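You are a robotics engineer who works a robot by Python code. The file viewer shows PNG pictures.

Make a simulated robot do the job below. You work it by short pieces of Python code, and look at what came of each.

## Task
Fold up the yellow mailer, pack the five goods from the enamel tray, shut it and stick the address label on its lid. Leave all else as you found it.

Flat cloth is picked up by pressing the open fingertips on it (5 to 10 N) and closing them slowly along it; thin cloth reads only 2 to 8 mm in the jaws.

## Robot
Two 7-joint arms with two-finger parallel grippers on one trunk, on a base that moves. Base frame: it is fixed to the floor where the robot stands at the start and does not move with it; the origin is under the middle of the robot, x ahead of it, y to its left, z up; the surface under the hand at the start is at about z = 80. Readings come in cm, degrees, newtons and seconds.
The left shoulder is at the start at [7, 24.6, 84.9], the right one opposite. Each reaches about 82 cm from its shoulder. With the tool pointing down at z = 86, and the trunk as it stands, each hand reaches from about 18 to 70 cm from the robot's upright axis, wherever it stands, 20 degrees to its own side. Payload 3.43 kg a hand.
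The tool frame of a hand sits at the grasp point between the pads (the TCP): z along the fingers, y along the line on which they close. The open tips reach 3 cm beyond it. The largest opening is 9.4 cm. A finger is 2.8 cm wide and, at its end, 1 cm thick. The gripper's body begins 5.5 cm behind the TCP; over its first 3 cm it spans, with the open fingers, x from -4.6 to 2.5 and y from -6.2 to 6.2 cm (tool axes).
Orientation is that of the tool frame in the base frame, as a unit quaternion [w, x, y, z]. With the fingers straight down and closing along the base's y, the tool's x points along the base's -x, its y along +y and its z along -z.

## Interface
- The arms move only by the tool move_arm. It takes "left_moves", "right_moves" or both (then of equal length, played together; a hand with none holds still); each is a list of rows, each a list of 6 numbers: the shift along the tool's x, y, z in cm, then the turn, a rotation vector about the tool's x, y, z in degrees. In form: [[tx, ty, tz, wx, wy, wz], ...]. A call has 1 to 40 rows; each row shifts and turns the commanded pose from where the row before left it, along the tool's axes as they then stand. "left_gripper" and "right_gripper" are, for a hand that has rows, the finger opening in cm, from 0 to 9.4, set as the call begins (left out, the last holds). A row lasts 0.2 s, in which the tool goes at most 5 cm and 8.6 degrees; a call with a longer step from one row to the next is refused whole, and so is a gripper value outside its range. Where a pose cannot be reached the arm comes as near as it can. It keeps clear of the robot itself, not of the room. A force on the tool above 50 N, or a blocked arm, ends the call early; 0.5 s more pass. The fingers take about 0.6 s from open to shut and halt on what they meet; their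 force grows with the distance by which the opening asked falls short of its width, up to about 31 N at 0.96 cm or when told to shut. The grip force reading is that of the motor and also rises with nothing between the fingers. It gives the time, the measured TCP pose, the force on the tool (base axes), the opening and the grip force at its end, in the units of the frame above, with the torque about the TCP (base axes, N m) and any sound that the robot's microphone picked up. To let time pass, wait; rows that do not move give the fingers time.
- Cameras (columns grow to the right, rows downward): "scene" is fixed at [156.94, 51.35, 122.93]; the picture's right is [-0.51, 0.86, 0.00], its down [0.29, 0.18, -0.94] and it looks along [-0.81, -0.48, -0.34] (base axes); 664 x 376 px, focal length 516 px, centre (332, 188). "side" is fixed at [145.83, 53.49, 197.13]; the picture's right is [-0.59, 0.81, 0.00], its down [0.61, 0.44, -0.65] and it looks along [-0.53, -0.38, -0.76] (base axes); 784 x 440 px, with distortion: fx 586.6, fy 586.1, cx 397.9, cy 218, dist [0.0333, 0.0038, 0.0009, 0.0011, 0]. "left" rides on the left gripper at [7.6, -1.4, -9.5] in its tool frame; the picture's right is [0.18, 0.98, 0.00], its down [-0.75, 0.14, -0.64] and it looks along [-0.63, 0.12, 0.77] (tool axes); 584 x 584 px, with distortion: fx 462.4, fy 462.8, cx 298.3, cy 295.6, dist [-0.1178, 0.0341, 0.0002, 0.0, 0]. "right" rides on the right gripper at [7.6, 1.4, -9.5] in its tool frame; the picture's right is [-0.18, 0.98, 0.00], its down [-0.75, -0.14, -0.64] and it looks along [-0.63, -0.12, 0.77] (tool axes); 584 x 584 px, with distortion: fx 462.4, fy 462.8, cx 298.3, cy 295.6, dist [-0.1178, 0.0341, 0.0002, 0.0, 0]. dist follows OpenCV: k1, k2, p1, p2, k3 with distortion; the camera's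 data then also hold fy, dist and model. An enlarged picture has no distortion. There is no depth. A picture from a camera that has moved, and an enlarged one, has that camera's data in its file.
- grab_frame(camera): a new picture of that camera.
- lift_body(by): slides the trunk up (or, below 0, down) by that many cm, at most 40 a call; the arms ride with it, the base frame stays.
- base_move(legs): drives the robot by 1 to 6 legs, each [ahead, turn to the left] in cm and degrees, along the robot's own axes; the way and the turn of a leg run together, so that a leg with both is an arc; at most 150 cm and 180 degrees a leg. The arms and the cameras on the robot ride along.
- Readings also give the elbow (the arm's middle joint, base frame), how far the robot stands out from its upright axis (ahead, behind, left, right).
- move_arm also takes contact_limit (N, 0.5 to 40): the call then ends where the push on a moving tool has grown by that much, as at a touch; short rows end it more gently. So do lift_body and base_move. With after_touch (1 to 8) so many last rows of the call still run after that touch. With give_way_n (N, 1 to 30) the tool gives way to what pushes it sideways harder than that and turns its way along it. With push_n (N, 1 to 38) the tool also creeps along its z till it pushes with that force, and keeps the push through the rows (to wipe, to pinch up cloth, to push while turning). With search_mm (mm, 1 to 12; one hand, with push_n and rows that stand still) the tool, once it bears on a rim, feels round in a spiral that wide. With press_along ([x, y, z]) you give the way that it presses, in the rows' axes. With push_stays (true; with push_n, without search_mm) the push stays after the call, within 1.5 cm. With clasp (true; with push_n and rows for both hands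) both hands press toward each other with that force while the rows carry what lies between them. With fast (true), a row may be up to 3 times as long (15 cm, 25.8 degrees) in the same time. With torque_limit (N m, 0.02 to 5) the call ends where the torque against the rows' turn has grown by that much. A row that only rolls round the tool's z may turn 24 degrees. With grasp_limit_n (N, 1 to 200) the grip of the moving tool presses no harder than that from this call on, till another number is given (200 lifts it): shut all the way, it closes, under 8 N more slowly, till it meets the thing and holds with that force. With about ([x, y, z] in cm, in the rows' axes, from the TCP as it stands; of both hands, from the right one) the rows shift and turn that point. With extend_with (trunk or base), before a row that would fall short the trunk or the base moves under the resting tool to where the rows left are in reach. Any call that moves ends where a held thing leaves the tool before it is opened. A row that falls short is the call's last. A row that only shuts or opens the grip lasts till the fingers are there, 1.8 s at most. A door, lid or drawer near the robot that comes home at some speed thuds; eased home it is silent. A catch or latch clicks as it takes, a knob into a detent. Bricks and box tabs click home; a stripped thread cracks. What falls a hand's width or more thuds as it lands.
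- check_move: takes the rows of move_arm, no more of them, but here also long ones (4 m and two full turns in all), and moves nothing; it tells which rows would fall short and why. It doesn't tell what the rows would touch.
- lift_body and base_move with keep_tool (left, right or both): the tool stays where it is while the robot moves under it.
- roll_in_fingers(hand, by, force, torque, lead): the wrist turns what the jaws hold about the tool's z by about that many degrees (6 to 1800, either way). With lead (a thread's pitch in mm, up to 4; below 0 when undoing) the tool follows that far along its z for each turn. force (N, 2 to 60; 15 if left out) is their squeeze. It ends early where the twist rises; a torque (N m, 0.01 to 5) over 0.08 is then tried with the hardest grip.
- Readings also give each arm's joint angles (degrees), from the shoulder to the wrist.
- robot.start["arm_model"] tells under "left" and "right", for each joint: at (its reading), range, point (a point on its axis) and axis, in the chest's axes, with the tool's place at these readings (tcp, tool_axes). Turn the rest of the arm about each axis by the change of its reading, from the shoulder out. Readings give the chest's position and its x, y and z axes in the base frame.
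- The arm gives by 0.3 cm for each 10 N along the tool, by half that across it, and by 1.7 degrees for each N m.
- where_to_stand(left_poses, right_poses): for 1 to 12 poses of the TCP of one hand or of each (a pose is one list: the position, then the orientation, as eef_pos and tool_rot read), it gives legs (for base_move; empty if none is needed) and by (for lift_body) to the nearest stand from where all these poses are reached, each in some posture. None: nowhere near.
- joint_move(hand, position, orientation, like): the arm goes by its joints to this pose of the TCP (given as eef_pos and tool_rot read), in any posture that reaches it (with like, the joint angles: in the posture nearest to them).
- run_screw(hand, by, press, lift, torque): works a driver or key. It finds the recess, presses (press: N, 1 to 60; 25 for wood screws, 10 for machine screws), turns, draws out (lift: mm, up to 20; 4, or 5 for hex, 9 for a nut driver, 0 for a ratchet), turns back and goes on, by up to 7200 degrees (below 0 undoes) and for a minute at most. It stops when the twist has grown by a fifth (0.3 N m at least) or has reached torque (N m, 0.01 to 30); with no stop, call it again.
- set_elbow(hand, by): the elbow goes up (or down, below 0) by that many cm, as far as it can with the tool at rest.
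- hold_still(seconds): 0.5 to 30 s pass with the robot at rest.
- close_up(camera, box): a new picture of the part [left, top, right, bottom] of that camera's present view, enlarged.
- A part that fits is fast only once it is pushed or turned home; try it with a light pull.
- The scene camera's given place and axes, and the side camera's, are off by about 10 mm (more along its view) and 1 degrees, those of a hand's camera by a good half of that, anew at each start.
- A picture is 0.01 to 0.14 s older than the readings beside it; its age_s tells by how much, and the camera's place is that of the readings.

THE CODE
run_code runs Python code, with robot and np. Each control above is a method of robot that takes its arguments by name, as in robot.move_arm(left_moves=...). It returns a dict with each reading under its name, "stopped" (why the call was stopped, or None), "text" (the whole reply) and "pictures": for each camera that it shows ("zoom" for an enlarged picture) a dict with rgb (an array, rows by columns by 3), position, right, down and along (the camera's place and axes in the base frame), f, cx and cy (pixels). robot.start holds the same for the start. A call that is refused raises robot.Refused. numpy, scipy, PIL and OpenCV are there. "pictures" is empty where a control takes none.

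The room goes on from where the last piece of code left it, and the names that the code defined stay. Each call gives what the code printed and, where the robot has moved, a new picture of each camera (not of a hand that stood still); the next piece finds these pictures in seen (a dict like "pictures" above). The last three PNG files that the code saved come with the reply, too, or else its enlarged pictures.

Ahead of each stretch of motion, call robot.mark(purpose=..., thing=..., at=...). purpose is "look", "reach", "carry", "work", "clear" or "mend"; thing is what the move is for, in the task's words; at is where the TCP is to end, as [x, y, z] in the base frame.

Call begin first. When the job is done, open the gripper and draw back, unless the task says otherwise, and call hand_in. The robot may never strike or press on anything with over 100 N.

Request:
begin()

```text
The code runs in /workdir/runs/start0.
time: 0.0
left_eef_pos: [50.2, 43.82, 101.04]
left_tool_rot: [0.0, 0.0, 1.0, 0.0]
left_ft_force: [-1.1, 0.6, 0.3]
left_wrist_torque: [0.01, 0.01, 0.0]
left_gripper_width: 9.41
left_grasp_force: 0.1
left_joint angles: [158.1, 24.3, 5.3, 51.1, 104.8, 134.0, 118.8]
left_elbow: [19.81, 36.23, 108.44]
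right_eef_pos: [43.37, -36.9, 105.56]
right_tool_rot: [0.0, 0.0, 1.0, 0.0]
right_ft_force: [-0.7, 0.1, -0.8]
right_wrist_torque: [0.03, 0.0, 0.0]
right_gripper_width: 9.4
right_grasp_force: 0.1
right_joint angles: [169.6, -5.2, -30.0, 68.0, 59.1, -133.2, 22.8]
right_elbow: [14.85, -23.55, 112.92]
trunk travel left (down, up): [-42.9, 41.1]
robot x, y, heading: [0.24, -0.13, 0.1]
stands out: [56.1, 27.2, 50.1, 43.2]
chest position: [0.01, 0.04, 84.99]
chest axes: [[1.0, 0.0, -0.0001], [0.0, 1.0, -0.0001], [0.0001, 0.0001, 1.0]]
at 0 s; pictures: scene, right, left, side
```

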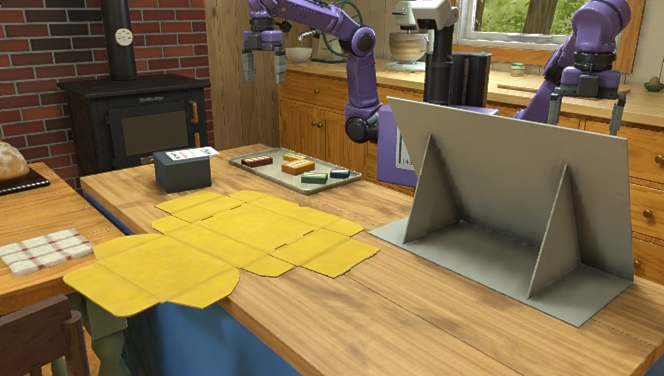

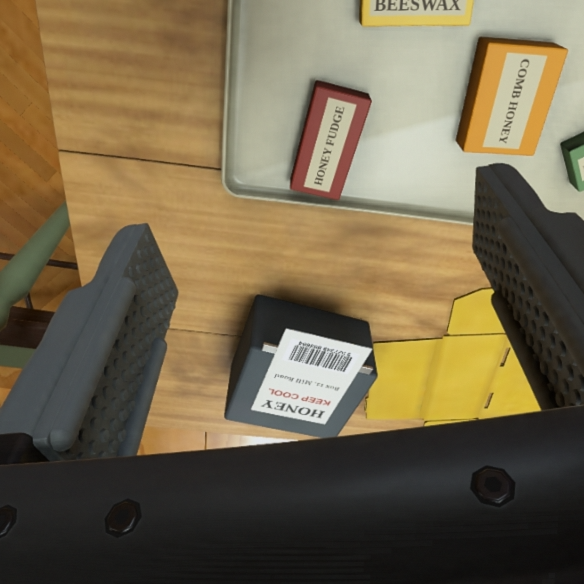

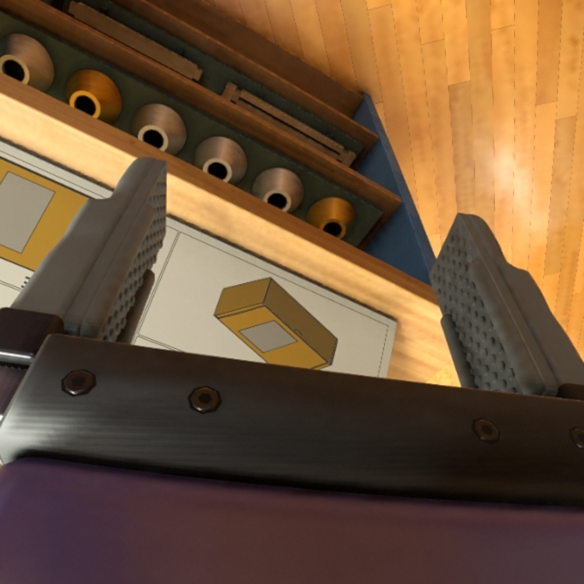

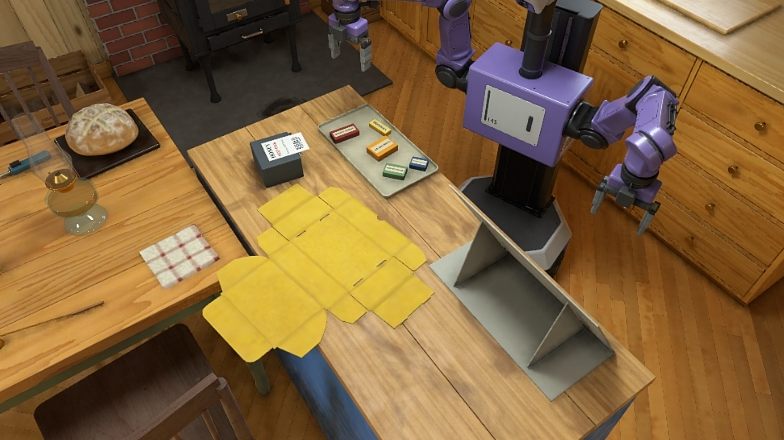

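```python
from PIL import Image
import json
print(robot.start.keys())
for k,v in robot.start['pictures'].items():
    print(k,{kk:vv for kk,vv in v.items() if kk!='rgb'})
r=robot.close_up(camera='side',box=[190,170,450,380])
print(r['text'])
print({kk:vv for kk,vv in r['pictures']['zoom'].items() if kk!='rgb'}, r['pictures']['zoom']['rgb'].shape)
r=robot.close_up(camera='scene',box=[50,170,400,330])
r=robot.close_up(camera='side',box=[240,90,450,210])
print(json.dumps(robot.start['arm_model'],default=lambda o:o.tolist()))
```

```text
dict_keys(['stopped', 'text', 'time', 'left_eef_pos', 'left_tool_rot', 'left_ft_force', 'left_wrist_torque', 'left_gripper_width', 'left_grasp_force', 'left_joint angles', 'left_elbow', 'right_eef_pos', 'right_tool_rot', 'right_ft_force', 'right_wrist_torque', 'right_gripper_width', 'right_grasp_force', 'right_joint angles', 'right_elbow', 'trunk travel left (down, up)', 'robot x, y, heading', 'stands out', 'chest position', 'chest axes', 'pictures', 'arm_model'])
scene {'position': array([156.94,  51.35, 122.93]), 'right': array([-0.5133,  0.8582,  0.    ]), 'down': array([ 0.2931,  0.1753, -0.9399]), 'along': array([-0.8066, -0.4824, -0.3415]), 'f': 516.5, 'cx': 332.0, 'cy': 188.0, 'age_s': 0.104}
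right {'position': array([ 35.79, -35.64, 115.2 ]), 'right': array([1.842e-01, 9.829e-01, 2.000e-04]), 'down': array([ 0.7529, -0.1412,  0.6428]), 'along': array([ 0.6319, -0.1182, -0.766 ]), 'f': 462.4, 'cx': 298.3, 'cy': 295.6, 'fy': 462.8, 'dist': array([-0.1178,  0.0341,  0.0002,  0.    ,  0.    ]), 'model': 'radial', 'age_s': 0.105}
left {'position': array([ 42.58,  42.46, 110.57]), 'right': array([-0.1843,  0.9829, -0.0019]), 'down': array([0.7534, 0.1426, 0.6419]), 'along': array([ 0.6312,  0.1168, -0.7668]), 'f': 462.4, 'cx': 298.3, 'cy': 295.6, 'fy': 462.8, 'dist': array([-0.1178,  0.0341,  0.0002,  0.    ,  0.    ]), 'model': 'radial', 'age_s': 0.124}
side {'position': array([145.83,  53.49, 197.13]), 'right': array([-0.5856,  0.8106,  0.    ]), 'down': array([ 0.6146,  0.4439, -0.6521]), 'along': array([-0.5286, -0.3818, -0.7581]), 'f': 586.6, 'cx': 397.9, 'cy': 218.0, 'fy': 586.1, 'dist': array([0.0333, 0.0038, 0.0009, 0.0011, 0.    ]), 'model': 'radial', 'age_s': 0.103}
2.12 times; it has an f, cx and cy of its own
{'position': array([145.83,  53.49, 197.13]), 'right': array([-0.5856,  0.8106,  0.    ]), 'down': array([ 0.6146,  0.4439, -0.6521]), 'along': array([-0.5286, -0.3818, -0.7581]), 'f': 1241.1, 'cx': 556.1, 'cy': 101.5, 'age_s': 0.103} (443, 784, 3)
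{"left": {"at": [158.15, 24.3, 5.33, 51.05, 104.78, 134.03, 118.77], "range": [[-66.0, 170.0], [-23.0, 147.0], [-147.0, 147.0], [2.0, 144.0], [-164.0, 164.0], [-164.0, 164.0], [-172.0, 172.0]], "point": [[6.99, 17.7, 0.01], [6.99, 24.62, 0.01], [9.94, 28.2, 7.36], [19.59, 36.29, 23.51], [28.72, 39.46, 28.99], [50.17, 43.84, 35.16], [50.17, 43.84, 29.66]], "axis": [[0.0, -1.0, -0.0001], [-0.9282, 0.0, 0.3721], [-0.3392, -0.4115, -0.846], [-0.0663, 0.9075, -0.4148], [-0.943, -0.1929, -0.2712], [-0.7593, 0.4165, 0.4999], [-0.0003, 0.0001, 1.0]], "slides": [false, false, false, false, false, false, false], "tcp": [50.17, 43.84, 16.16], "tool_axes": [[-1.0, -0.0005, -0.0003], [-0.0005, 1.0, -0.0001], [0.0003, -0.0001, -1.0]]}, "right": {"at": [169.6, -5.21, -29.96, 67.99, 59.15, -133.2, 22.85], "range": [[-66.0, 170.0], [-23.0, 147.0], [-147.0, 147.0], [2.0, 144.0], [-164.0, 164.0], [-164.0, 164.0], [-172.0, 172.0]], "point": [[6.99, -17.71, 0.01], [6.99, -24.63, 0.01], [8.55, -23.84, 8.51], [14.74, -23.48, 28.04], [23.54, -27.25, 33.68], [43.21, -36.96, 39.67], [43.21, -36.96, 34.17]], "axis": [[0.0, -1.0, -0.0001], [0.9836, 0.0, -0.1804], [0.1796, 0.0908, 0.9795], [0.4771, 0.8628, -0.1675], [0.8649, -0.4271, 0.2635], [0.3366, -0.7979, -0.5], [0.0005, 0.0001, -1.0]], "slides": [false, false, false, false, false, false, false], "tcp": [43.22, -36.96, 20.67], "tool_axes": [[-1.0, -0.0001, -0.0005], [-0.0001, 1.0, 0.0001], [0.0005, 0.0001, -1.0]]}}
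at 0 s; pictures: 002_zoom.png, 003_zoom.png, 004_zoom.png
```

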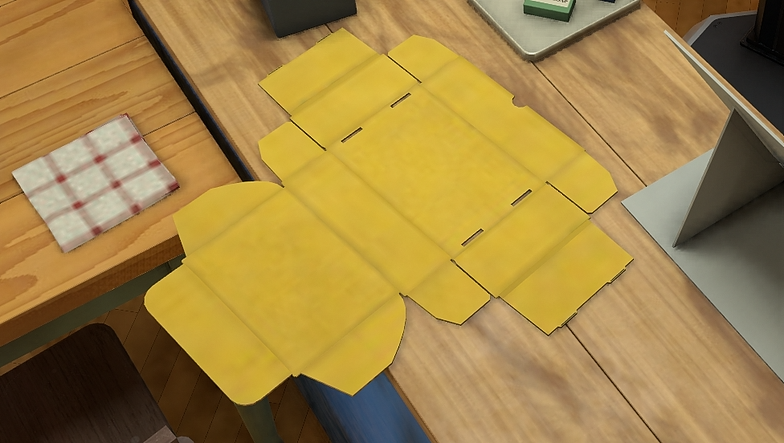

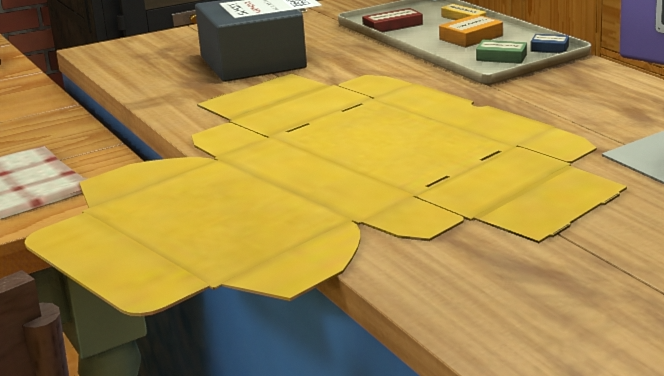

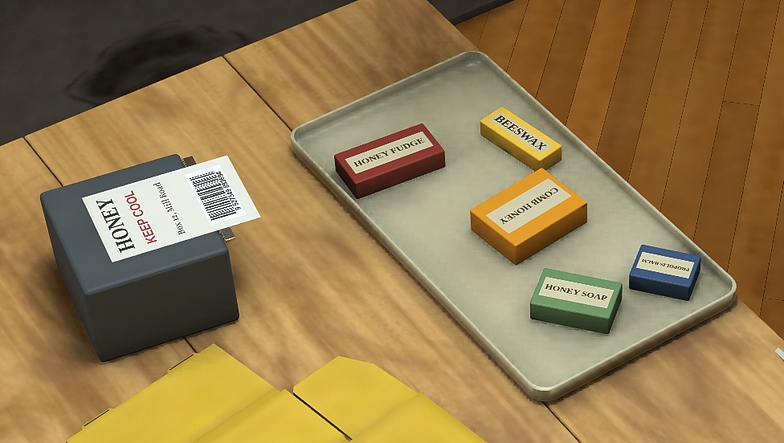

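```python
import cv2
from scipy.spatial.transform import Rotation as Rot
def ray(cam,u,v):
    f=cam['f']; fy=cam.get('fy',f)
    if cam.get('dist') is not None and np.any(np.array(cam['dist'])!=0):
        K=np.array([[f,0,cam['cx']],[0,fy,cam['cy']],[0,0,1.]])
        p=cv2.undistortPoints(np.array([[[u,v]]],float),K,np.array(cam['dist'],float))[0,0]
    else:
        p=[(u-cam['cx'])/f,(v-cam['cy'])/fy]
    d=np.array(cam['along'])+p[0]*np.array(cam['right'])+p[1]*np.array(cam['down'])
    return np.array(cam['position'],float),d/np.linalg.norm(d)
def onz(cam,u,v,z):
    o,d=ray(cam,u,v); return o+d*(z-o[2])/d[2]
def proj(cam,P):
    P=np.atleast_2d(np.array(P,float))-np.array(cam['position'])
    x=P@np.array(cam['right']);y=P@np.array(cam['down']);z=P@np.array(cam['along'])
    x=x/z;y=y/z
    if cam.get('dist') is not None:
        k1,k2,p1,p2,k3=cam['dist']; r2=x*x+y*y
        s=1+k1*r2+k2*r2**2+k3*r2**3
        x,y=x*s+2*p1*x*y+p2*(r2+2*x*x), y*s+p1*(r2+2*y*y)+2*p2*x*y
    return np.stack([cam['f']*x+cam['cx'],cam.get('fy',cam['f'])*y+cam['cy']],1)
def tri(obs):
    A=np.zeros((3,3));b=np.zeros(3);rs=[]
    for cam,u,v in obs:
        o,d=ray(cam,u,v);M=np.eye(3)-np.outer(d,d);A+=M;b+=M@o;rs.append((o,M))
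    P=np.linalg.solve(A,b)
    return P,[float(np.linalg.norm(M@(P-o))) for o,M in rs]
def zoom(camera,box):
    return robot.close_up(camera=camera,box=box)['pictures']['zoom']
def save(im,name):
    Image.fromarray(np.asarray(im).astype(np.uint8)).save(name)
np.set_printoptions(precision=2,suppress=True,linewidth=150)
S0=robot.start['pictures']
z1=zoom('left',[0,120,420,400])
z2=zoom('right',[200,260,584,460])
```

```text
at 0 s; pictures: 005_zoom.png, 006_zoom.png
```

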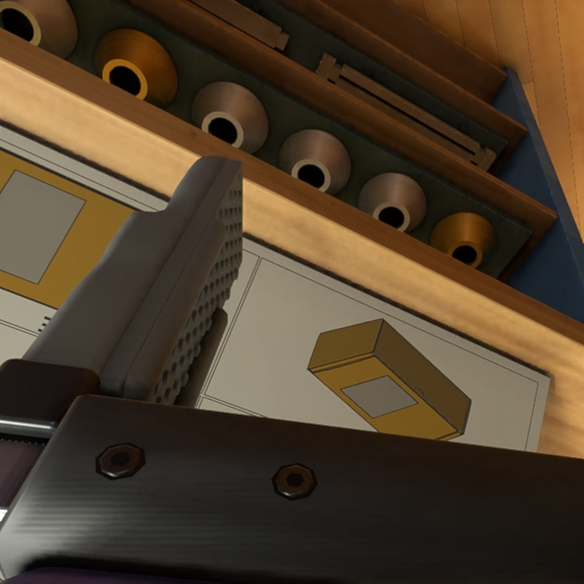

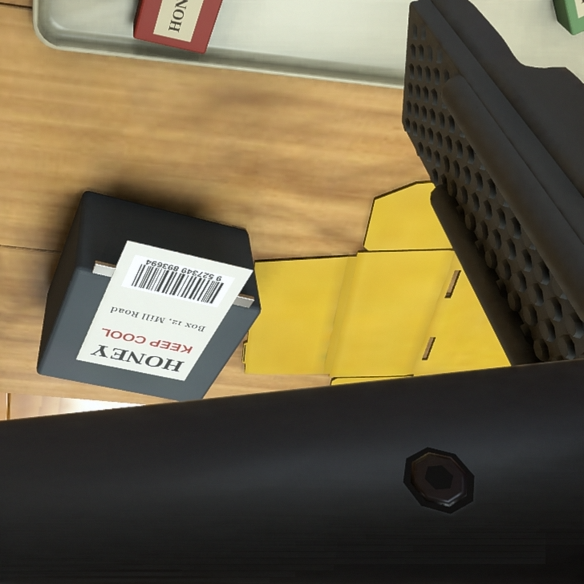

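```python
from PIL import ImageDraw
def ortho(cams,xr,yr,z,s=20):
    # image: up = +x (far from robot), left = +y
    H=int((xr[1]-xr[0])*s);W=int((yr[1]-yr[0])*s)
    xs=xr[1]-(np.arange(H)+.5)/s; ys=yr[1]-(np.arange(W)+.5)/s
    X,Y=np.meshgrid(xs,ys,indexing='ij')
    P=np.stack([X.ravel(),Y.ravel(),np.full(X.size,z)],1)
    out=np.zeros((H,W,3),np.uint8)
    for c in cams:
        uv=proj(c,P).astype(np.float32)
        dep=(P-np.array(c['position']))@np.array(c['along'])
        h,w=c['rgb'].shape[:2]
        ok=((uv[:,0]>=0)&(uv[:,0]<w-1)&(uv[:,1]>=0)&(uv[:,1]<h-1)&(dep>0)).reshape(H,W)
        im=cv2.remap(np.ascontiguousarray(c['rgb']).astype(np.uint8),uv[:,0].reshape(H,W)-.5,uv[:,1].reshape(H,W)-.5,cv2.INTER_CUBIC)
        out[ok]=im[ok]
    return out
def grid(im,xr,yr,s,step=5):
    I=Image.fromarray(im.copy());d=ImageDraw.Draw(I,'RGBA')
    for x in np.arange(np.ceil(xr[0]/step)*step,xr[1],step):
        r=(xr[1]-x)*s; d.line([(0,r),(I.width,r)],fill=(0,0,255,60)); d.text((2,r-11),'%g'%x,fill=(0,0,255,255))
    for y in np.arange(np.ceil(yr[0]/step)*step,yr[1],step):
        c=(yr[1]-y)*s; d.line([(c,0),(c,I.height)],fill=(0,0,255,60)); d.text((c+2,2),'%g'%y,fill=(0,0,255,255))
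    return np.array(I)
sideZ=[zoom('side',[x,y,x+130,y+73]) for x in (190,310,430) for y in (80,145,210,275,340)]
sceneZ=[zoom('scene',[x,y,x+110,y+62]) for x in (55,155,255,355) for y in (135,190,245,290)]
xr=(25,105);yr=(-50,25)
o1=ortho([S0['side']]+sideZ,xr,yr,80.2,13); save(grid(o1,xr,yr,13),'o1.png')
o2=ortho([S0['scene']]+sceneZ,xr,yr,80.2,13); save(grid(o2,xr,yr,13),'o2.png')
o3=ortho([S0['right']],xr,yr,80.2,13); save(grid(o3,xr,yr,13),'o3.png')
```

```text
at 0 s; pictures: o1.png, o2.png, o3.png
```

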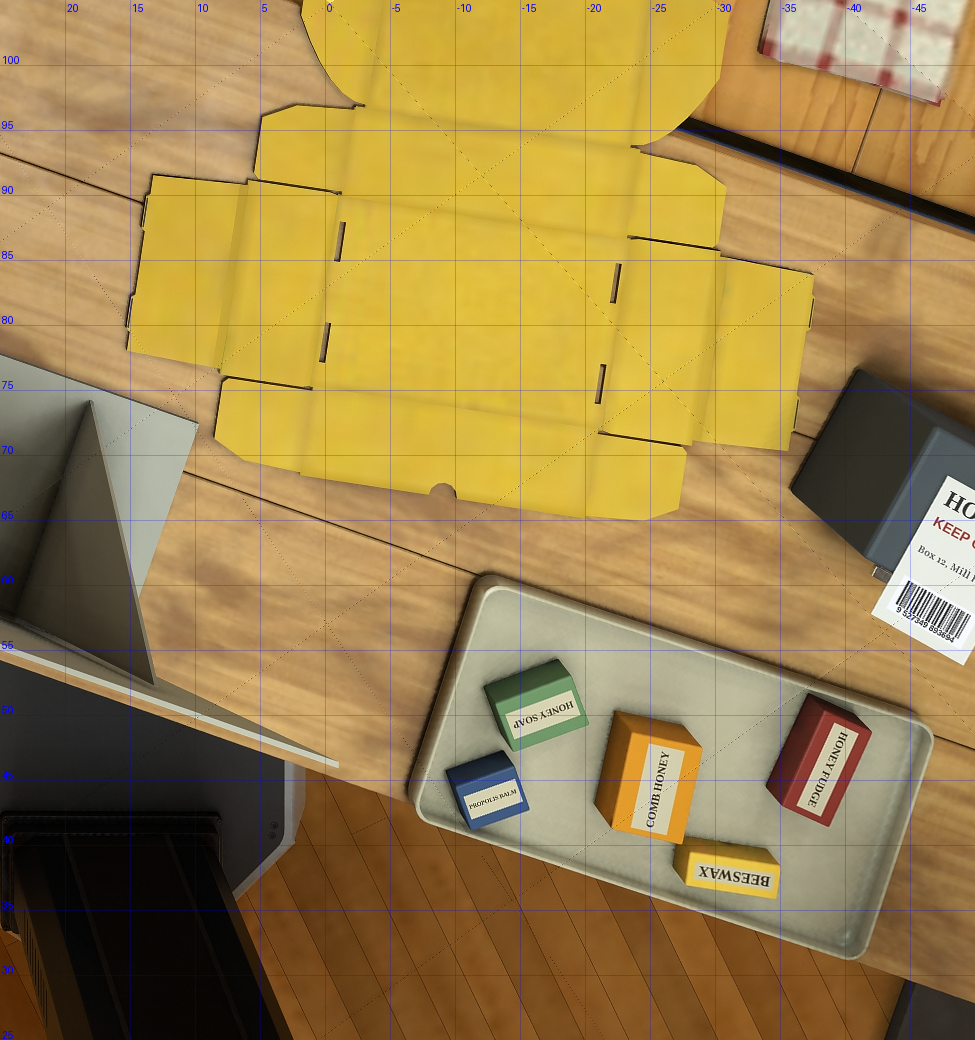

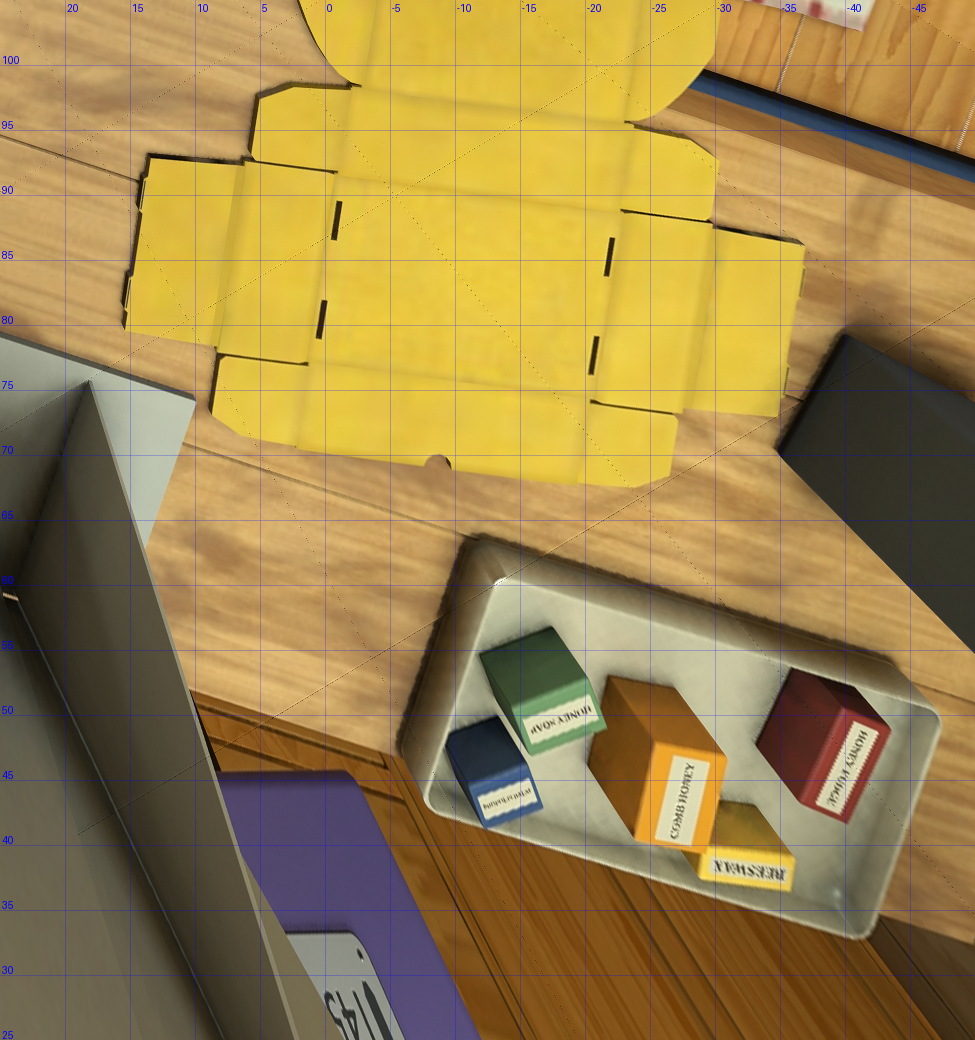

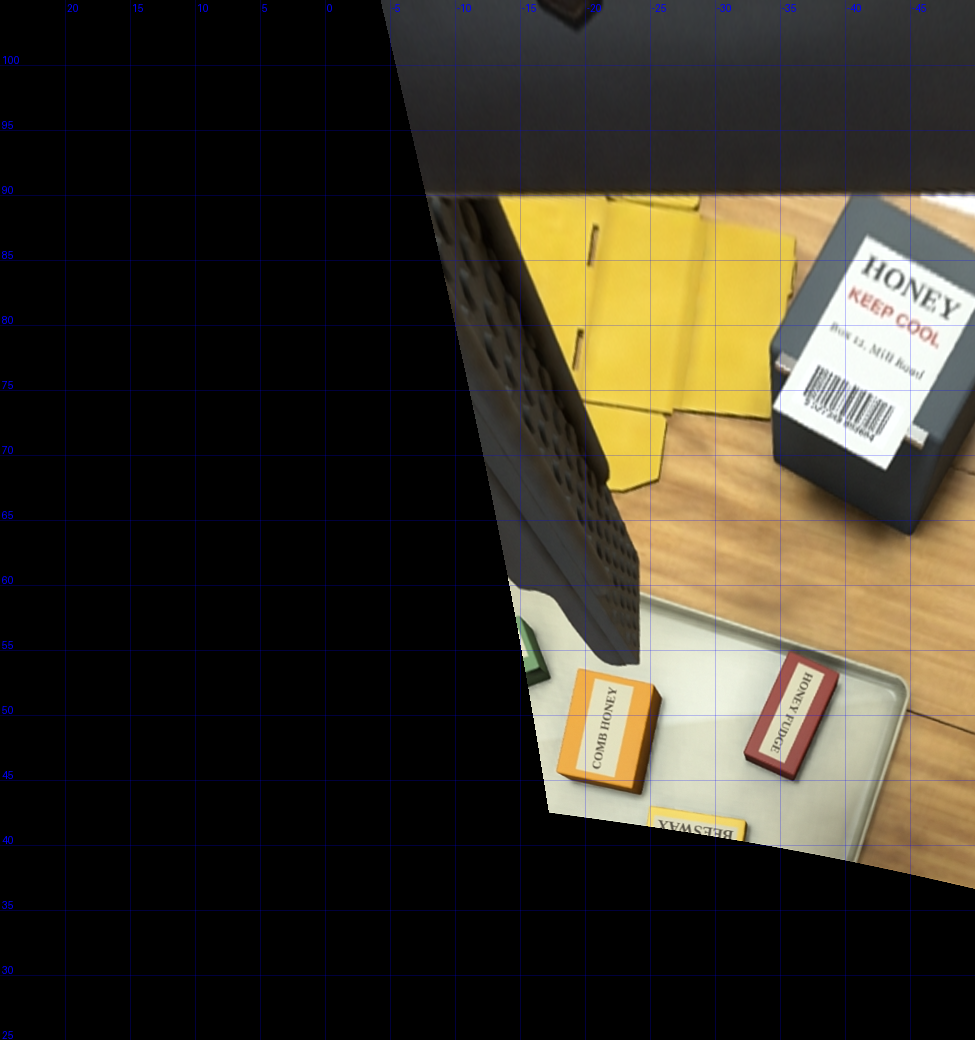

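```python
a=zoom('scene',[280,225,390,287])
b=zoom('scene',[195,235,305,297])
c=zoom('scene',[140,180,250,242])
```

```text
at 0 s; pictures: 038_zoom.png, 039_zoom.png, 040_zoom.png
```

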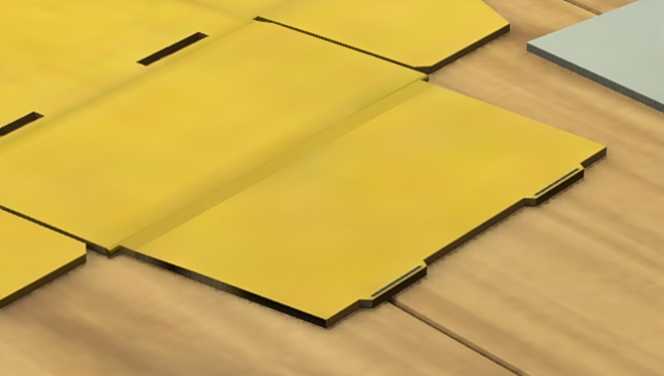

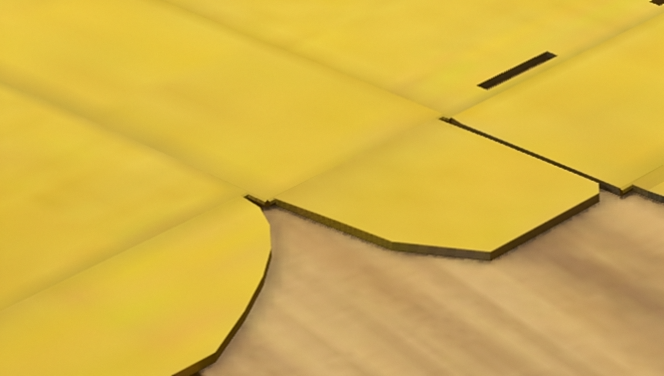

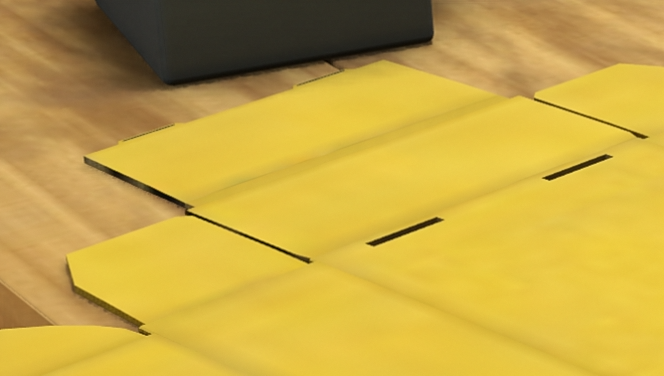

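```python
sc=S0['scene'];sd=S0['side']
za=zoom('side',[420,150,680,410])
zb=zoom('scene',[350,60,664,340])
print({k:v for k,v in za.items() if k!='rgb'})
for n,(a,b) in dict(tl=((387,97),(449,184)),tr=((629,138),(610,340)),b1=((368,231),(430,264)),b2=((579,326),(552,400)),b3=((633,281),(614,355))).items():
    print(n,tri([(sc,*a),(sd,*b)]))
for p in [(351,85),(188,149),(654,378),(610,440),(400,440),(460,186)]:
    print(p,onz(sd,*p,80))
```

```text
{'position': array([145.83,  53.49, 197.13]), 'right': array([-0.59,  0.81,  0.  ]), 'down': array([ 0.61,  0.44, -0.65]), 'along': array([-0.53, -0.38, -0.76]), 'f': 1002.8, 'cx': 134.3, 'cy': 116.2, 'age_s': 0.103}
tl (array([ 67.89,  10.49, 105.77]), [0.2712555558371766, 0.2712555558371757])
tr (array([ 83.91,  52.27, 106.75]), [1.3006456510102253, 1.3006456510102375])
b1 (array([71.12,  8.95, 78.94]), [0.36123118915455293, 0.36123118915456526])
b2 (array([85.49, 49.44, 79.45]), [0.06478154514319953, 0.06478154514319898])
b3 (array([68.55, 55.6 , 80.05]), [0.11546487485881006, 0.11546487485882653])
(351, 85) [ 26.62 -51.53  80.  ]
(188, 149) [ 78.47 -70.77  80.  ]
(654, 378) [68.65 64.54 80.  ]
(610, 440) [86.5  62.16 80.  ]
(400, 440) [110.92  28.76  80.  ]
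(460, 186) [44.66  1.57 80.  ]
at 0 s; pictures: 041_zoom.png, 042_zoom.png
```

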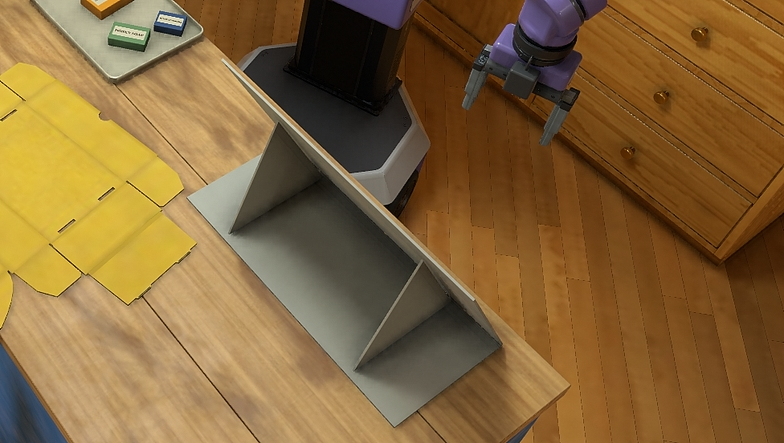

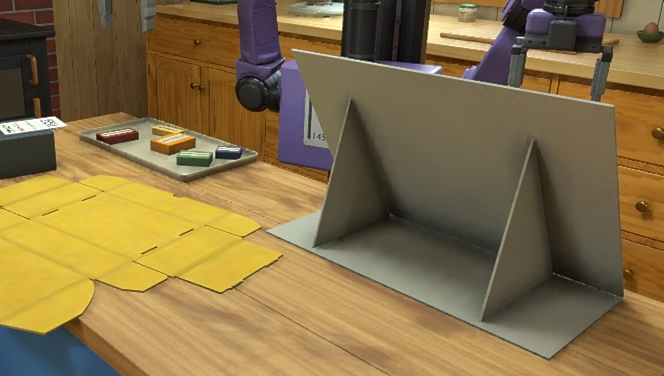

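```python
from scipy.spatial.transform import Slerp
def q2R(q): return Rot.from_quat([q[1],q[2],q[3],q[0]]).as_matrix()
def R2q(R):
    x,y,z,w=Rot.from_matrix(R).as_quat(); return [float(w),float(x),float(y),float(z)]
def Rz(a): return Rot.from_euler('z',a,degrees=True).as_matrix()
def Ry(a): return Rot.from_euler('y',a,degrees=True).as_matrix()
def Rx(a): return Rot.from_euler('x',a,degrees=True).as_matrix()
DOWN=np.diag([-1.,1,-1])
LAST=dict(robot.start)
CMD={}
def meas(h): return np.array(LAST[h+'_eef_pos'],float),q2R(LAST[h+'_tool_rot'])
def sync(h=None):
    for k in ([h] if h else ['left','right']): CMD[k]=meas(k)
sync()
def upd(r):
    for k,v in r.items():
        if k not in('pictures',): LAST[k]=v
    return r
def brief(r,hands=('left','right')):
    s='t=%s stop=%s'%(r.get('time'),r.get('stopped'))
    for h in hands:
        if h+'_eef_pos' in r:
            s+='\n %s p=%s F=%s T=%s w=%s g=%s'%(h,r[h+'_eef_pos'],r[h+'_ft_force'],r[h+'_wrist_torque'],r[h+'_gripper_width'],r[h+'_grasp_force'])
    known=('time','left_','right_','trunk','robot x','stands','chest')
    ex=[l for l in r['text'].split('\n') if not l.startswith(known)]
    print(s+('\n '+' | '.join(ex) if ex else ''))
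def ang(Ra,Rb): return np.degrees(np.linalg.norm(Rot.from_matrix(Ra.T@Rb).as_rotvec()))
def path(start,wps,v=3.5,w=7.0,n=None,ease=True,smooth=0):
    """poses sampled along start->wps with at most v cm / w deg per row"""
    P=[start]+list(wps)
    dense=[];T=[0.]
    for a,b in zip(P[:-1],P[1:]):
        T.append(T[-1]+max(np.linalg.norm(b[0]-a[0])/v,ang(a[1],b[1])/w,1e-6))
    T=np.array(T);tot=T[-1]
    if n is None: n=max(1,int(np.ceil(tot+(1.0 if ease and tot>2 else 0))))
    if ease and n>=4:
        wt=np.ones(n);wt[0]=wt[-1]=0.5
    else: wt=np.ones(n)
    s=np.minimum(np.cumsum(wt)/wt.sum()*tot,tot)
    sl=Slerp(T,Rot.from_matrix([p[1] for p in P]))
    pos=np.array([p[0] for p in P],float)
    ps=np.stack([np.interp(s,T,pos[:,i]) for i in range(3)],1)
    for _ in range(smooth):
        ext=np.vstack([start[0],ps]); ps[:-1]=(ext[:-2]+2*ext[1:-1]+ext[2:])/4
    return [(ps[i],sl(s[i]).as_matrix()) for i in range(n)]
def torows(start,poses):
    rows=[];p,R=start
    for q,Q in poses:
        rows.append([float(x) for x in list(R.T@(q-p))+list(np.degrees(Rot.from_matrix(R.T@Q).as_rotvec()))]);p,R=q,Q
    return rows
def play(L=None,R=None,lg=None,rg=None,quiet=False,**kw):
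    a={}
    n=max(len(L or []),len(R or []))
    if L: L=list(L)+[L[-1]]*(n-len(L)); a['left_moves']=torows(CMD['left'],L)
    if R: R=list(R)+[R[-1]]*(n-len(R)); a['right_moves']=torows(CMD['right'],R)
    if lg is not None:a['left_gripper']=lg
    if rg is not None:a['right_gripper']=rg
    r=upd(robot.move_arm(**a,**kw))
    for h,ps in(('left',L),('right',R)):
        if ps:
            CMD[h]=ps[-1]
            if r['stopped'] or 'push_n' in kw or 'give_way_n' in kw: sync(h)
            else:
                e=np.linalg.norm(meas(h)[0]-ps[-1][0]);ea=ang(meas(h)[1],ps[-1][1])
                if e>0.35 or ea>1.5: print('  !',h,'off by',meas(h)[0]-ps[-1][0],round(ea,1),'deg')
    if not quiet: brief(r,[h for h,ps in(('left',L),('right',R)) if ps])
    return r
def chk(L=None,R=None):
    a={}
    n=max(len(L or []),len(R or []))
    if L: L=list(L)+[L[-1]]*(n-len(L)); a['left_moves']=torows(CMD['left'],L)
    if R: R=list(R)+[R[-1]]*(n-len(R)); a['right_moves']=torows(CMD['right'],R)
    r=robot.check_move(**a); return r['text']
def mark(p,t,at): robot.mark(purpose=p,thing=t,at=[round(float(x),1) for x in at])
lc=S0['left']
for p in [(365,95),(398,200),(437,290)]: print(p,onz(lc,*p,0),onz(lc,*p,40),onz(lc,*p,76))
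for p in [(100,125),(437,303)]: print(onz(lc,*p,80))
tgt=(np.array([42,38,124.]),Rz(-22)@Ry(-20)@DOWN)
print(tgt[1])
pl=path(CMD['left'],[tgt])
print(chk(L=pl))
```

```text
(365, 95) [70.87 63.35  0.  ] [60.63 55.79 40.  ] [51.42 48.99 76.  ]
(398, 200) [95.79 79.41  0.  ] [76.54 66.05 40.  ] [59.22 54.01 76.  ]
(437, 290) [123.32 101.37   0.  ] [94.11 80.06 40.  ] [67.82 60.88 76.  ]
[55.42 31.12 80.  ]
[66.3 59.3 80. ]
[[-0.87  0.37  0.32]
 [ 0.35  0.93 -0.13]
 [-0.34  0.   -0.94]]
left hand would fall short: row 6, 7, 8, 9 (row 6: joint 6 at its end (1 is at the shoulder); short by 1.4 cm and 1.0 degrees; the last pose is in reach with the trunk moved by 10.0 cm; with extend_with the robot looks for a place from which the rows are in reach)
at 0 s; pictures: scene, side
```

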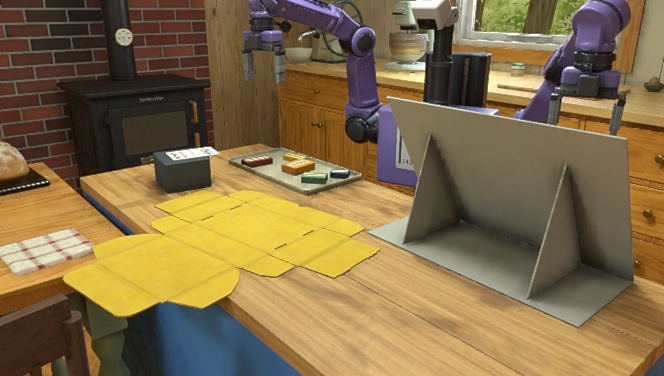

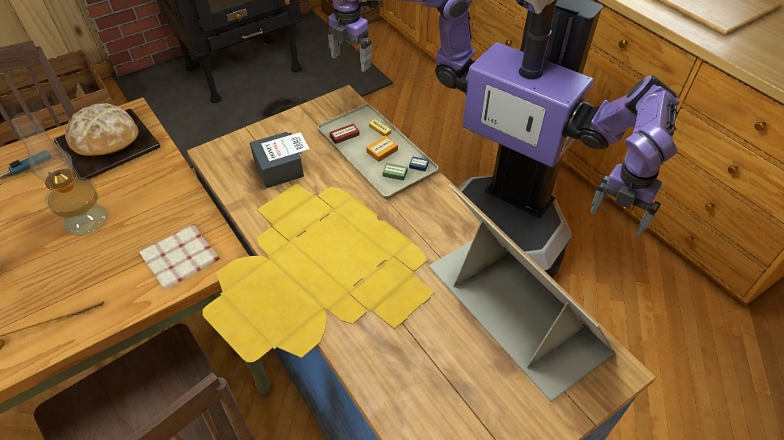

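```python
mark('reach','yellow mailer',[50.2,43.8,126])
r=upd(robot.lift_body(by=25)); sync(); brief(r)
print(r['chest position'],r['stands out'])
```

```text
t=3.6 stop=None
 left p=[50.26, 43.81, 125.98] F=[0.4, 0.6, 0.4] T=[0.0, 0.04, -0.03] w=9.41 g=0.0
 right p=[43.18, -36.95, 130.52] F=[-0.4, 0.3, 0.0] T=[0.04, 0.0, 0.0] w=9.4 g=0.0
[0.06, -0.03, 109.92] [56.2, 27.2, 50.0, 43.2]
at 4 s; pictures: scene, right, left, side
```

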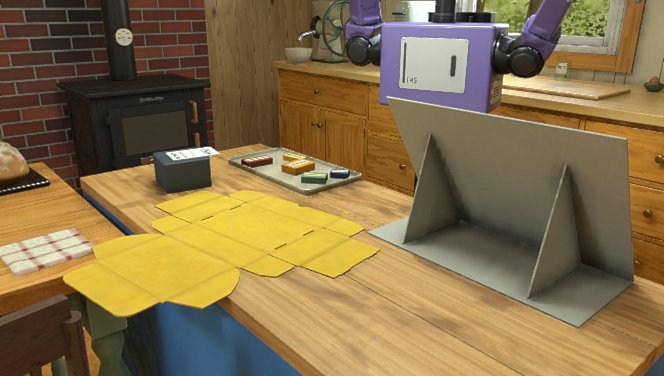

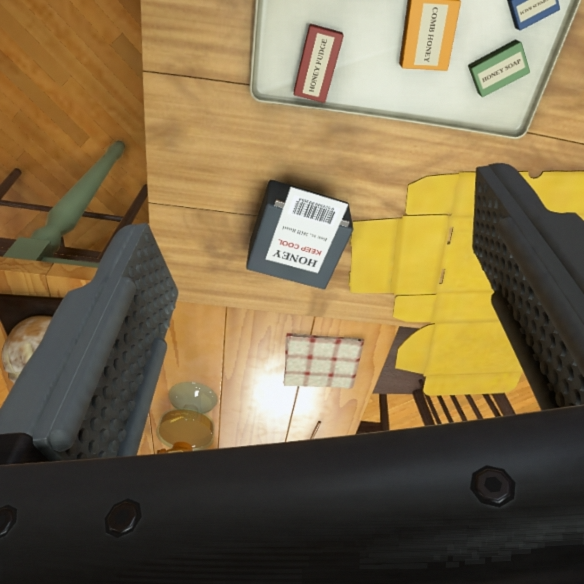

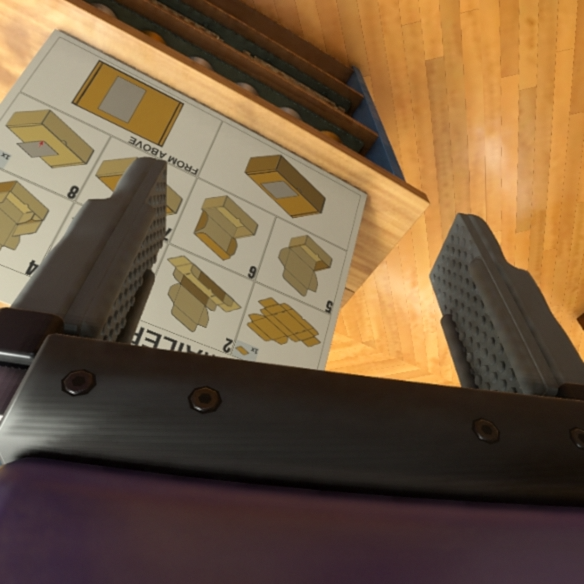

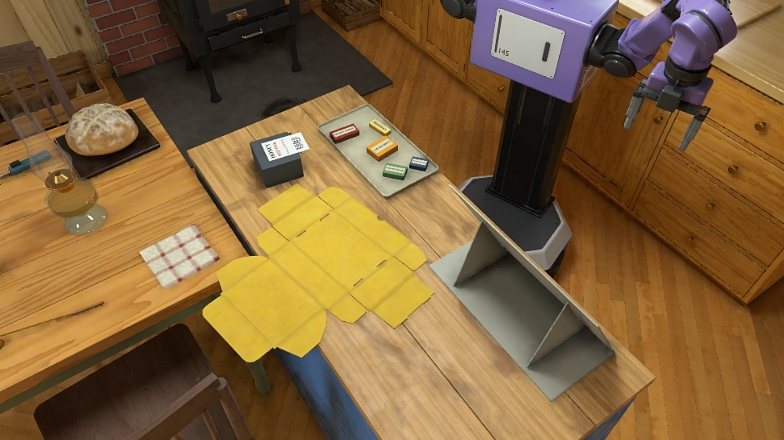

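```python
S1=dict(seen)
R1Z=[zoom('right',b) for b in ([330,150,530,350],[380,250,580,450],[240,160,380,300],[240,0,400,160],[400,0,584,184])]
za=zoom('left',[150,170,370,390]); save(za['rgb'][::-1,::-1],'a.png')
zb=zoom('left',[0,30,230,260]); save(zb['rgb'][::-1,::-1],'b.png')
zc=zoom('left',[0,100,200,300]); save(zc['rgb'][::-1,::-1],'c.png')
```

```text
at 4 s; pictures: a.png, b.png, c.png
```

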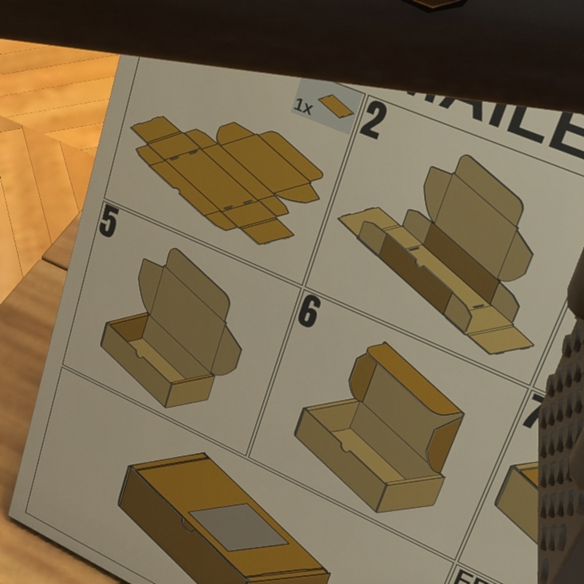

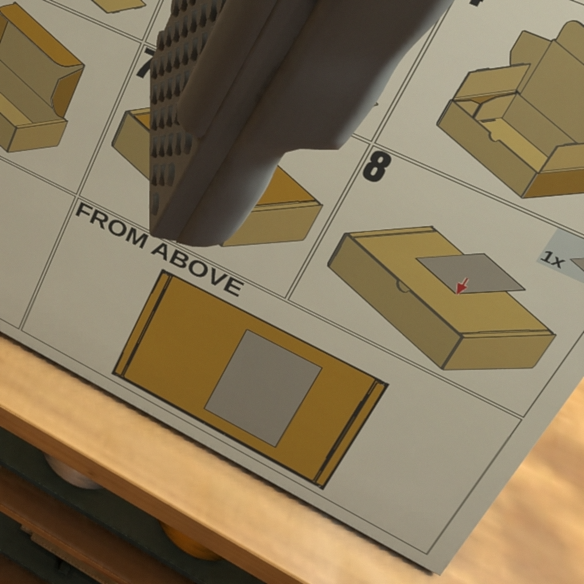

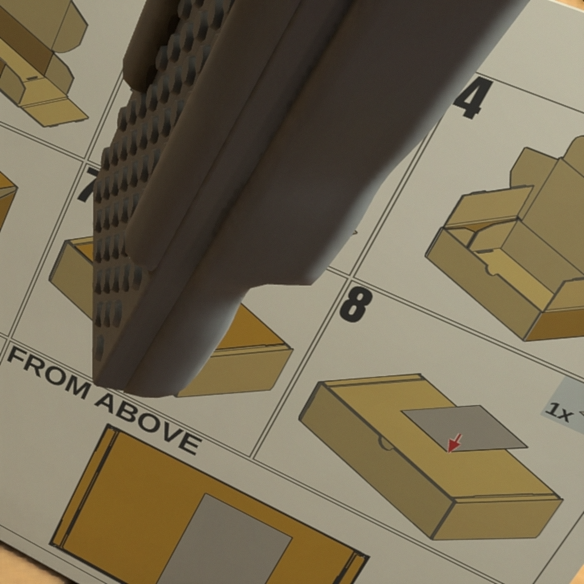

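```python
g1=zoom('side',[600,0,760,165])
g2=zoom('side',[430,100,610,300])
S0z=S0['scene']['rgb']
save(cv2.resize(np.ascontiguousarray(S0z[0:130,220:420]),None,fx=4,fy=4,interpolation=cv2.INTER_CUBIC),'a.png')
save(g1['rgb'],'b.png');save(g2['rgb'],'c.png')
```

```text
at 4 s; pictures: a.png, b.png, c.png
```

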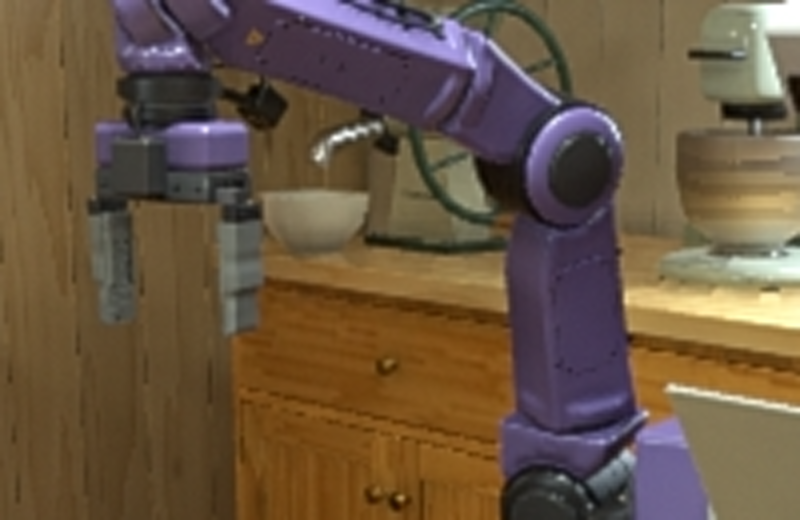

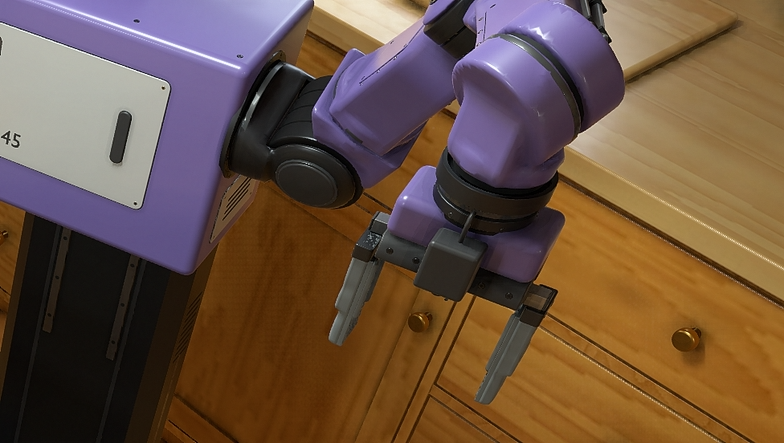

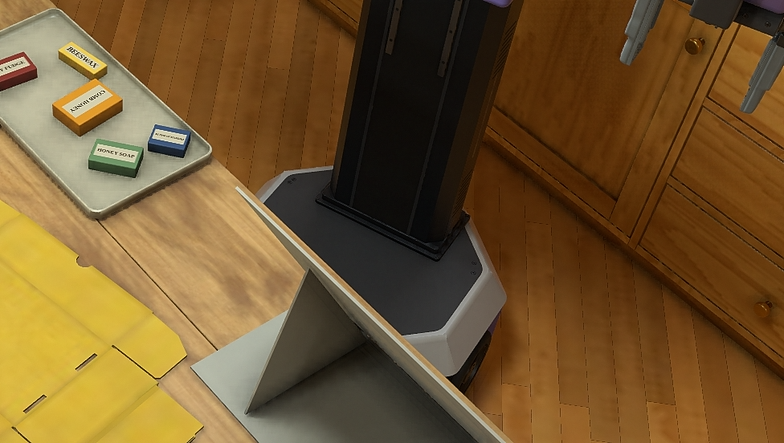

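```python
for z in (20,25,30,35):
    print(z,[onz(g2,*p,z)[:2] for p in [(448,375),(505,298),(258,197),(288,172),(480,240),(440,260),(315,200)]])
AM=robot.start['arm_model']
def fk(h,q,chestp,chestR):
    m=AM[h]; R=np.eye(3);t=np.zeros(3);pts=[];axs=[]
    for i in range(7):
        p=R@np.array(m['point'][i])+t; a=R@np.array(m['axis'][i]); a/=np.linalg.norm(a)
        pts.append(p);axs.append(a)
        Q=Rot.from_rotvec(a*np.radians(q[i]-m['at'][i])).as_matrix()
        R=Q@R; t=Q@(t-p)+p
    tcp=R@np.array(m['tcp'])+t; TR=R@np.array(m['tool_axes']).T
    return chestR@tcp+chestp, chestR@TR, np.array(pts)@chestR.T+chestp, np.array(axs)@chestR.T
def chest(): return np.array(LAST['chest position']),np.array(LAST['chest axes']).T
for h in('left','right'):
    a=fk(h,LAST[h+'_joint angles'],*chest()); print(a[0],LAST[h+'_eef_pos'],LAST[h+'_joint angles']); print(a[2])
```

```text
20 [array([10.77, 23.01]), array([-10.09,  23.6 ]), array([ -5.48, -24.45]), array([-14.42, -23.29]), array([-19.98,  14.06]), array([-11.37,  10.35]), array([-11.07, -15.39])]
25 [array([14.59, 23.87]), array([-5.69, 24.45]), array([ -1.21, -22.25]), array([ -9.9 , -21.12]), array([-15.3 ,  15.17]), array([-6.93, 11.57]), array([ -6.64, -13.44])]
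30 [array([18.4 , 24.73]), array([-1.29, 25.29]), array([  3.07, -20.05]), array([ -5.37, -18.96]), array([-10.62,  16.28]), array([-2.49, 12.78]), array([ -2.21, -11.5 ])]
35 [array([22.21, 25.59]), array([ 3.11, 26.13]), array([  7.34, -17.85]), array([ -0.85, -16.79]), array([-5.94, 17.4 ]), array([ 1.95, 14.  ]), array([ 2.22, -9.55])]
[ 50.25  43.84 126.04] [50.26, 43.81, 125.98] [158.1, 24.3, 5.3, 51.0, 104.8, 134.0, 118.7]
[[  7.05  17.67 109.93]
 [  7.05  24.59 109.93]
 [ 10.01  28.17 117.27]
 [ 19.68  36.26 133.41]
 [ 28.81  39.44 138.88]
 [ 50.26  43.83 145.04]
 [ 50.26  43.83 139.54]]
[ 43.25 -37.01 130.65] [43.18, -36.95, 130.52] [169.7, -5.1, -29.8, 67.9, 59.0, -133.3, 23.0]
[[  7.05 -17.74 109.93]
 [  7.05 -24.66 109.93]
 [  8.6  -23.89 118.43]
 [ 14.77 -23.56 137.97]
 [ 23.56 -27.31 143.62]
 [ 43.24 -36.98 149.65]
 [ 43.24 -36.99 144.15]]
at 4 s; pictures: none, as the robot has not moved
```

```python
nT=np.array([np.cos(np.radians(19.9)),-np.sin(np.radians(19.9)),0]);tT=np.array([-nT[1],nT[0],0])
zl=zoom('left',[200,0,440,240]); save(zl['rgb'],'a.png')
save(R1Z[0]['rgb'],'b.png'); save(R1Z[1]['rgb'],'c.png')
```

```text
at 4 s; pictures: a.png, b.png, c.png
```

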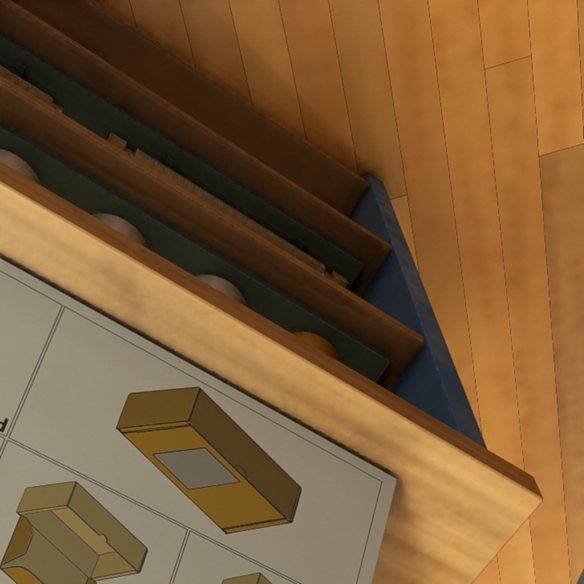

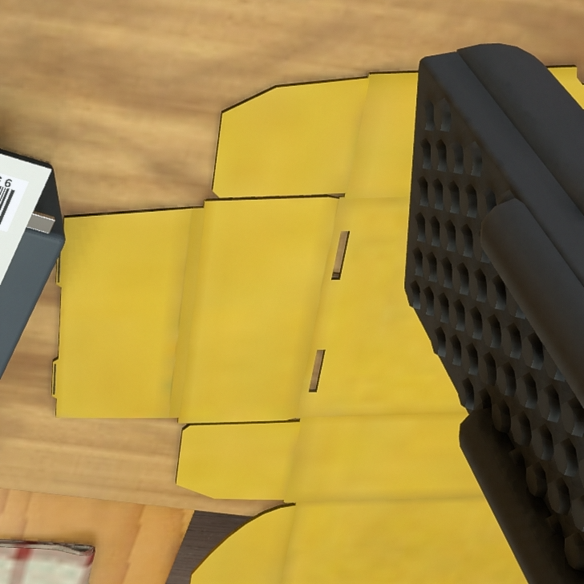

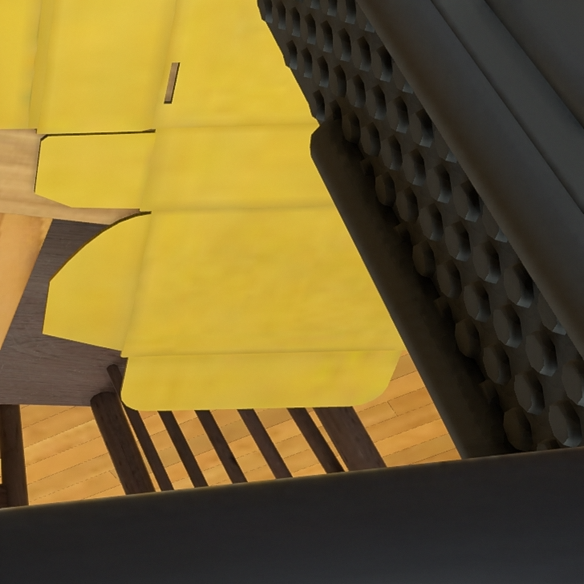

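```python
print([onz(zl,*p,0)@nT for p in [(368,175),(381,182)]],[onz(zl,*p,80)@nT for p in [(541,497),(0,181)]], onz(zl,541,497,80))
def tool(zdir,xhint):
    z=np.array(zdir,float);z/=np.linalg.norm(z)
    x=np.array(xhint,float);x=x-z*(x@z);x/=np.linalg.norm(x)
    return np.stack([x,np.cross(z,x),z],1)
Lt=(np.array([50,17,124.]),tool([0,0,-1],[0,1,0]))
Rt=(np.array([48,-17,124.]),tool([0,0,-1],[0,-1,0]))
pl=path(CMD['left'],[Lt],n=14);pr=path(CMD['right'],[Rt],n=14)
t=chk(pl,pr);print(t)
if 'short' not in t:
    mark('reach','yellow mailer',Lt[0])
    r=play(pl,pr); print(r['left_joint angles'],r['right_joint angles'],r['left_elbow'],r['right_elbow'],r['chest position'])
```

```text
[np.float64(44.83601295739397), np.float64(44.676123767125674)] [np.float64(42.56430742204843), np.float64(42.79395034399949)] [68.94 65.4  80.  ]
every row is in reach
  ! left off by [-0.2   0.28  0.21] 0.2 deg
t=7.0 stop=None
 left p=[49.8, 17.28, 124.21] F=[0.0, -0.2, 0.3] T=[0.0, 0.03, 0.01] w=9.41 g=0.0
 right p=[48.04, -17.08, 124.12] F=[-0.6, 0.1, -0.8] T=[0.0, 0.0, 0.01] w=9.4 g=0.0
 left joints allow a turn about the tool's z of: [240.0, -120.0] | right joints allow a turn about the tool's z of: [30.0, -200.0]
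[157.3, 15.2, 36.2, 69.2, 112.0, 123.1, 73.7] [169.5, -14.4, -4.4, 74.6, 54.5, -117.3, -50.8] [20.09, 30.5, 135.28] [15.23, -17.43, 137.07] [0.01, -0.04, 109.95]
at 7 s; pictures: scene, right, left, side
```

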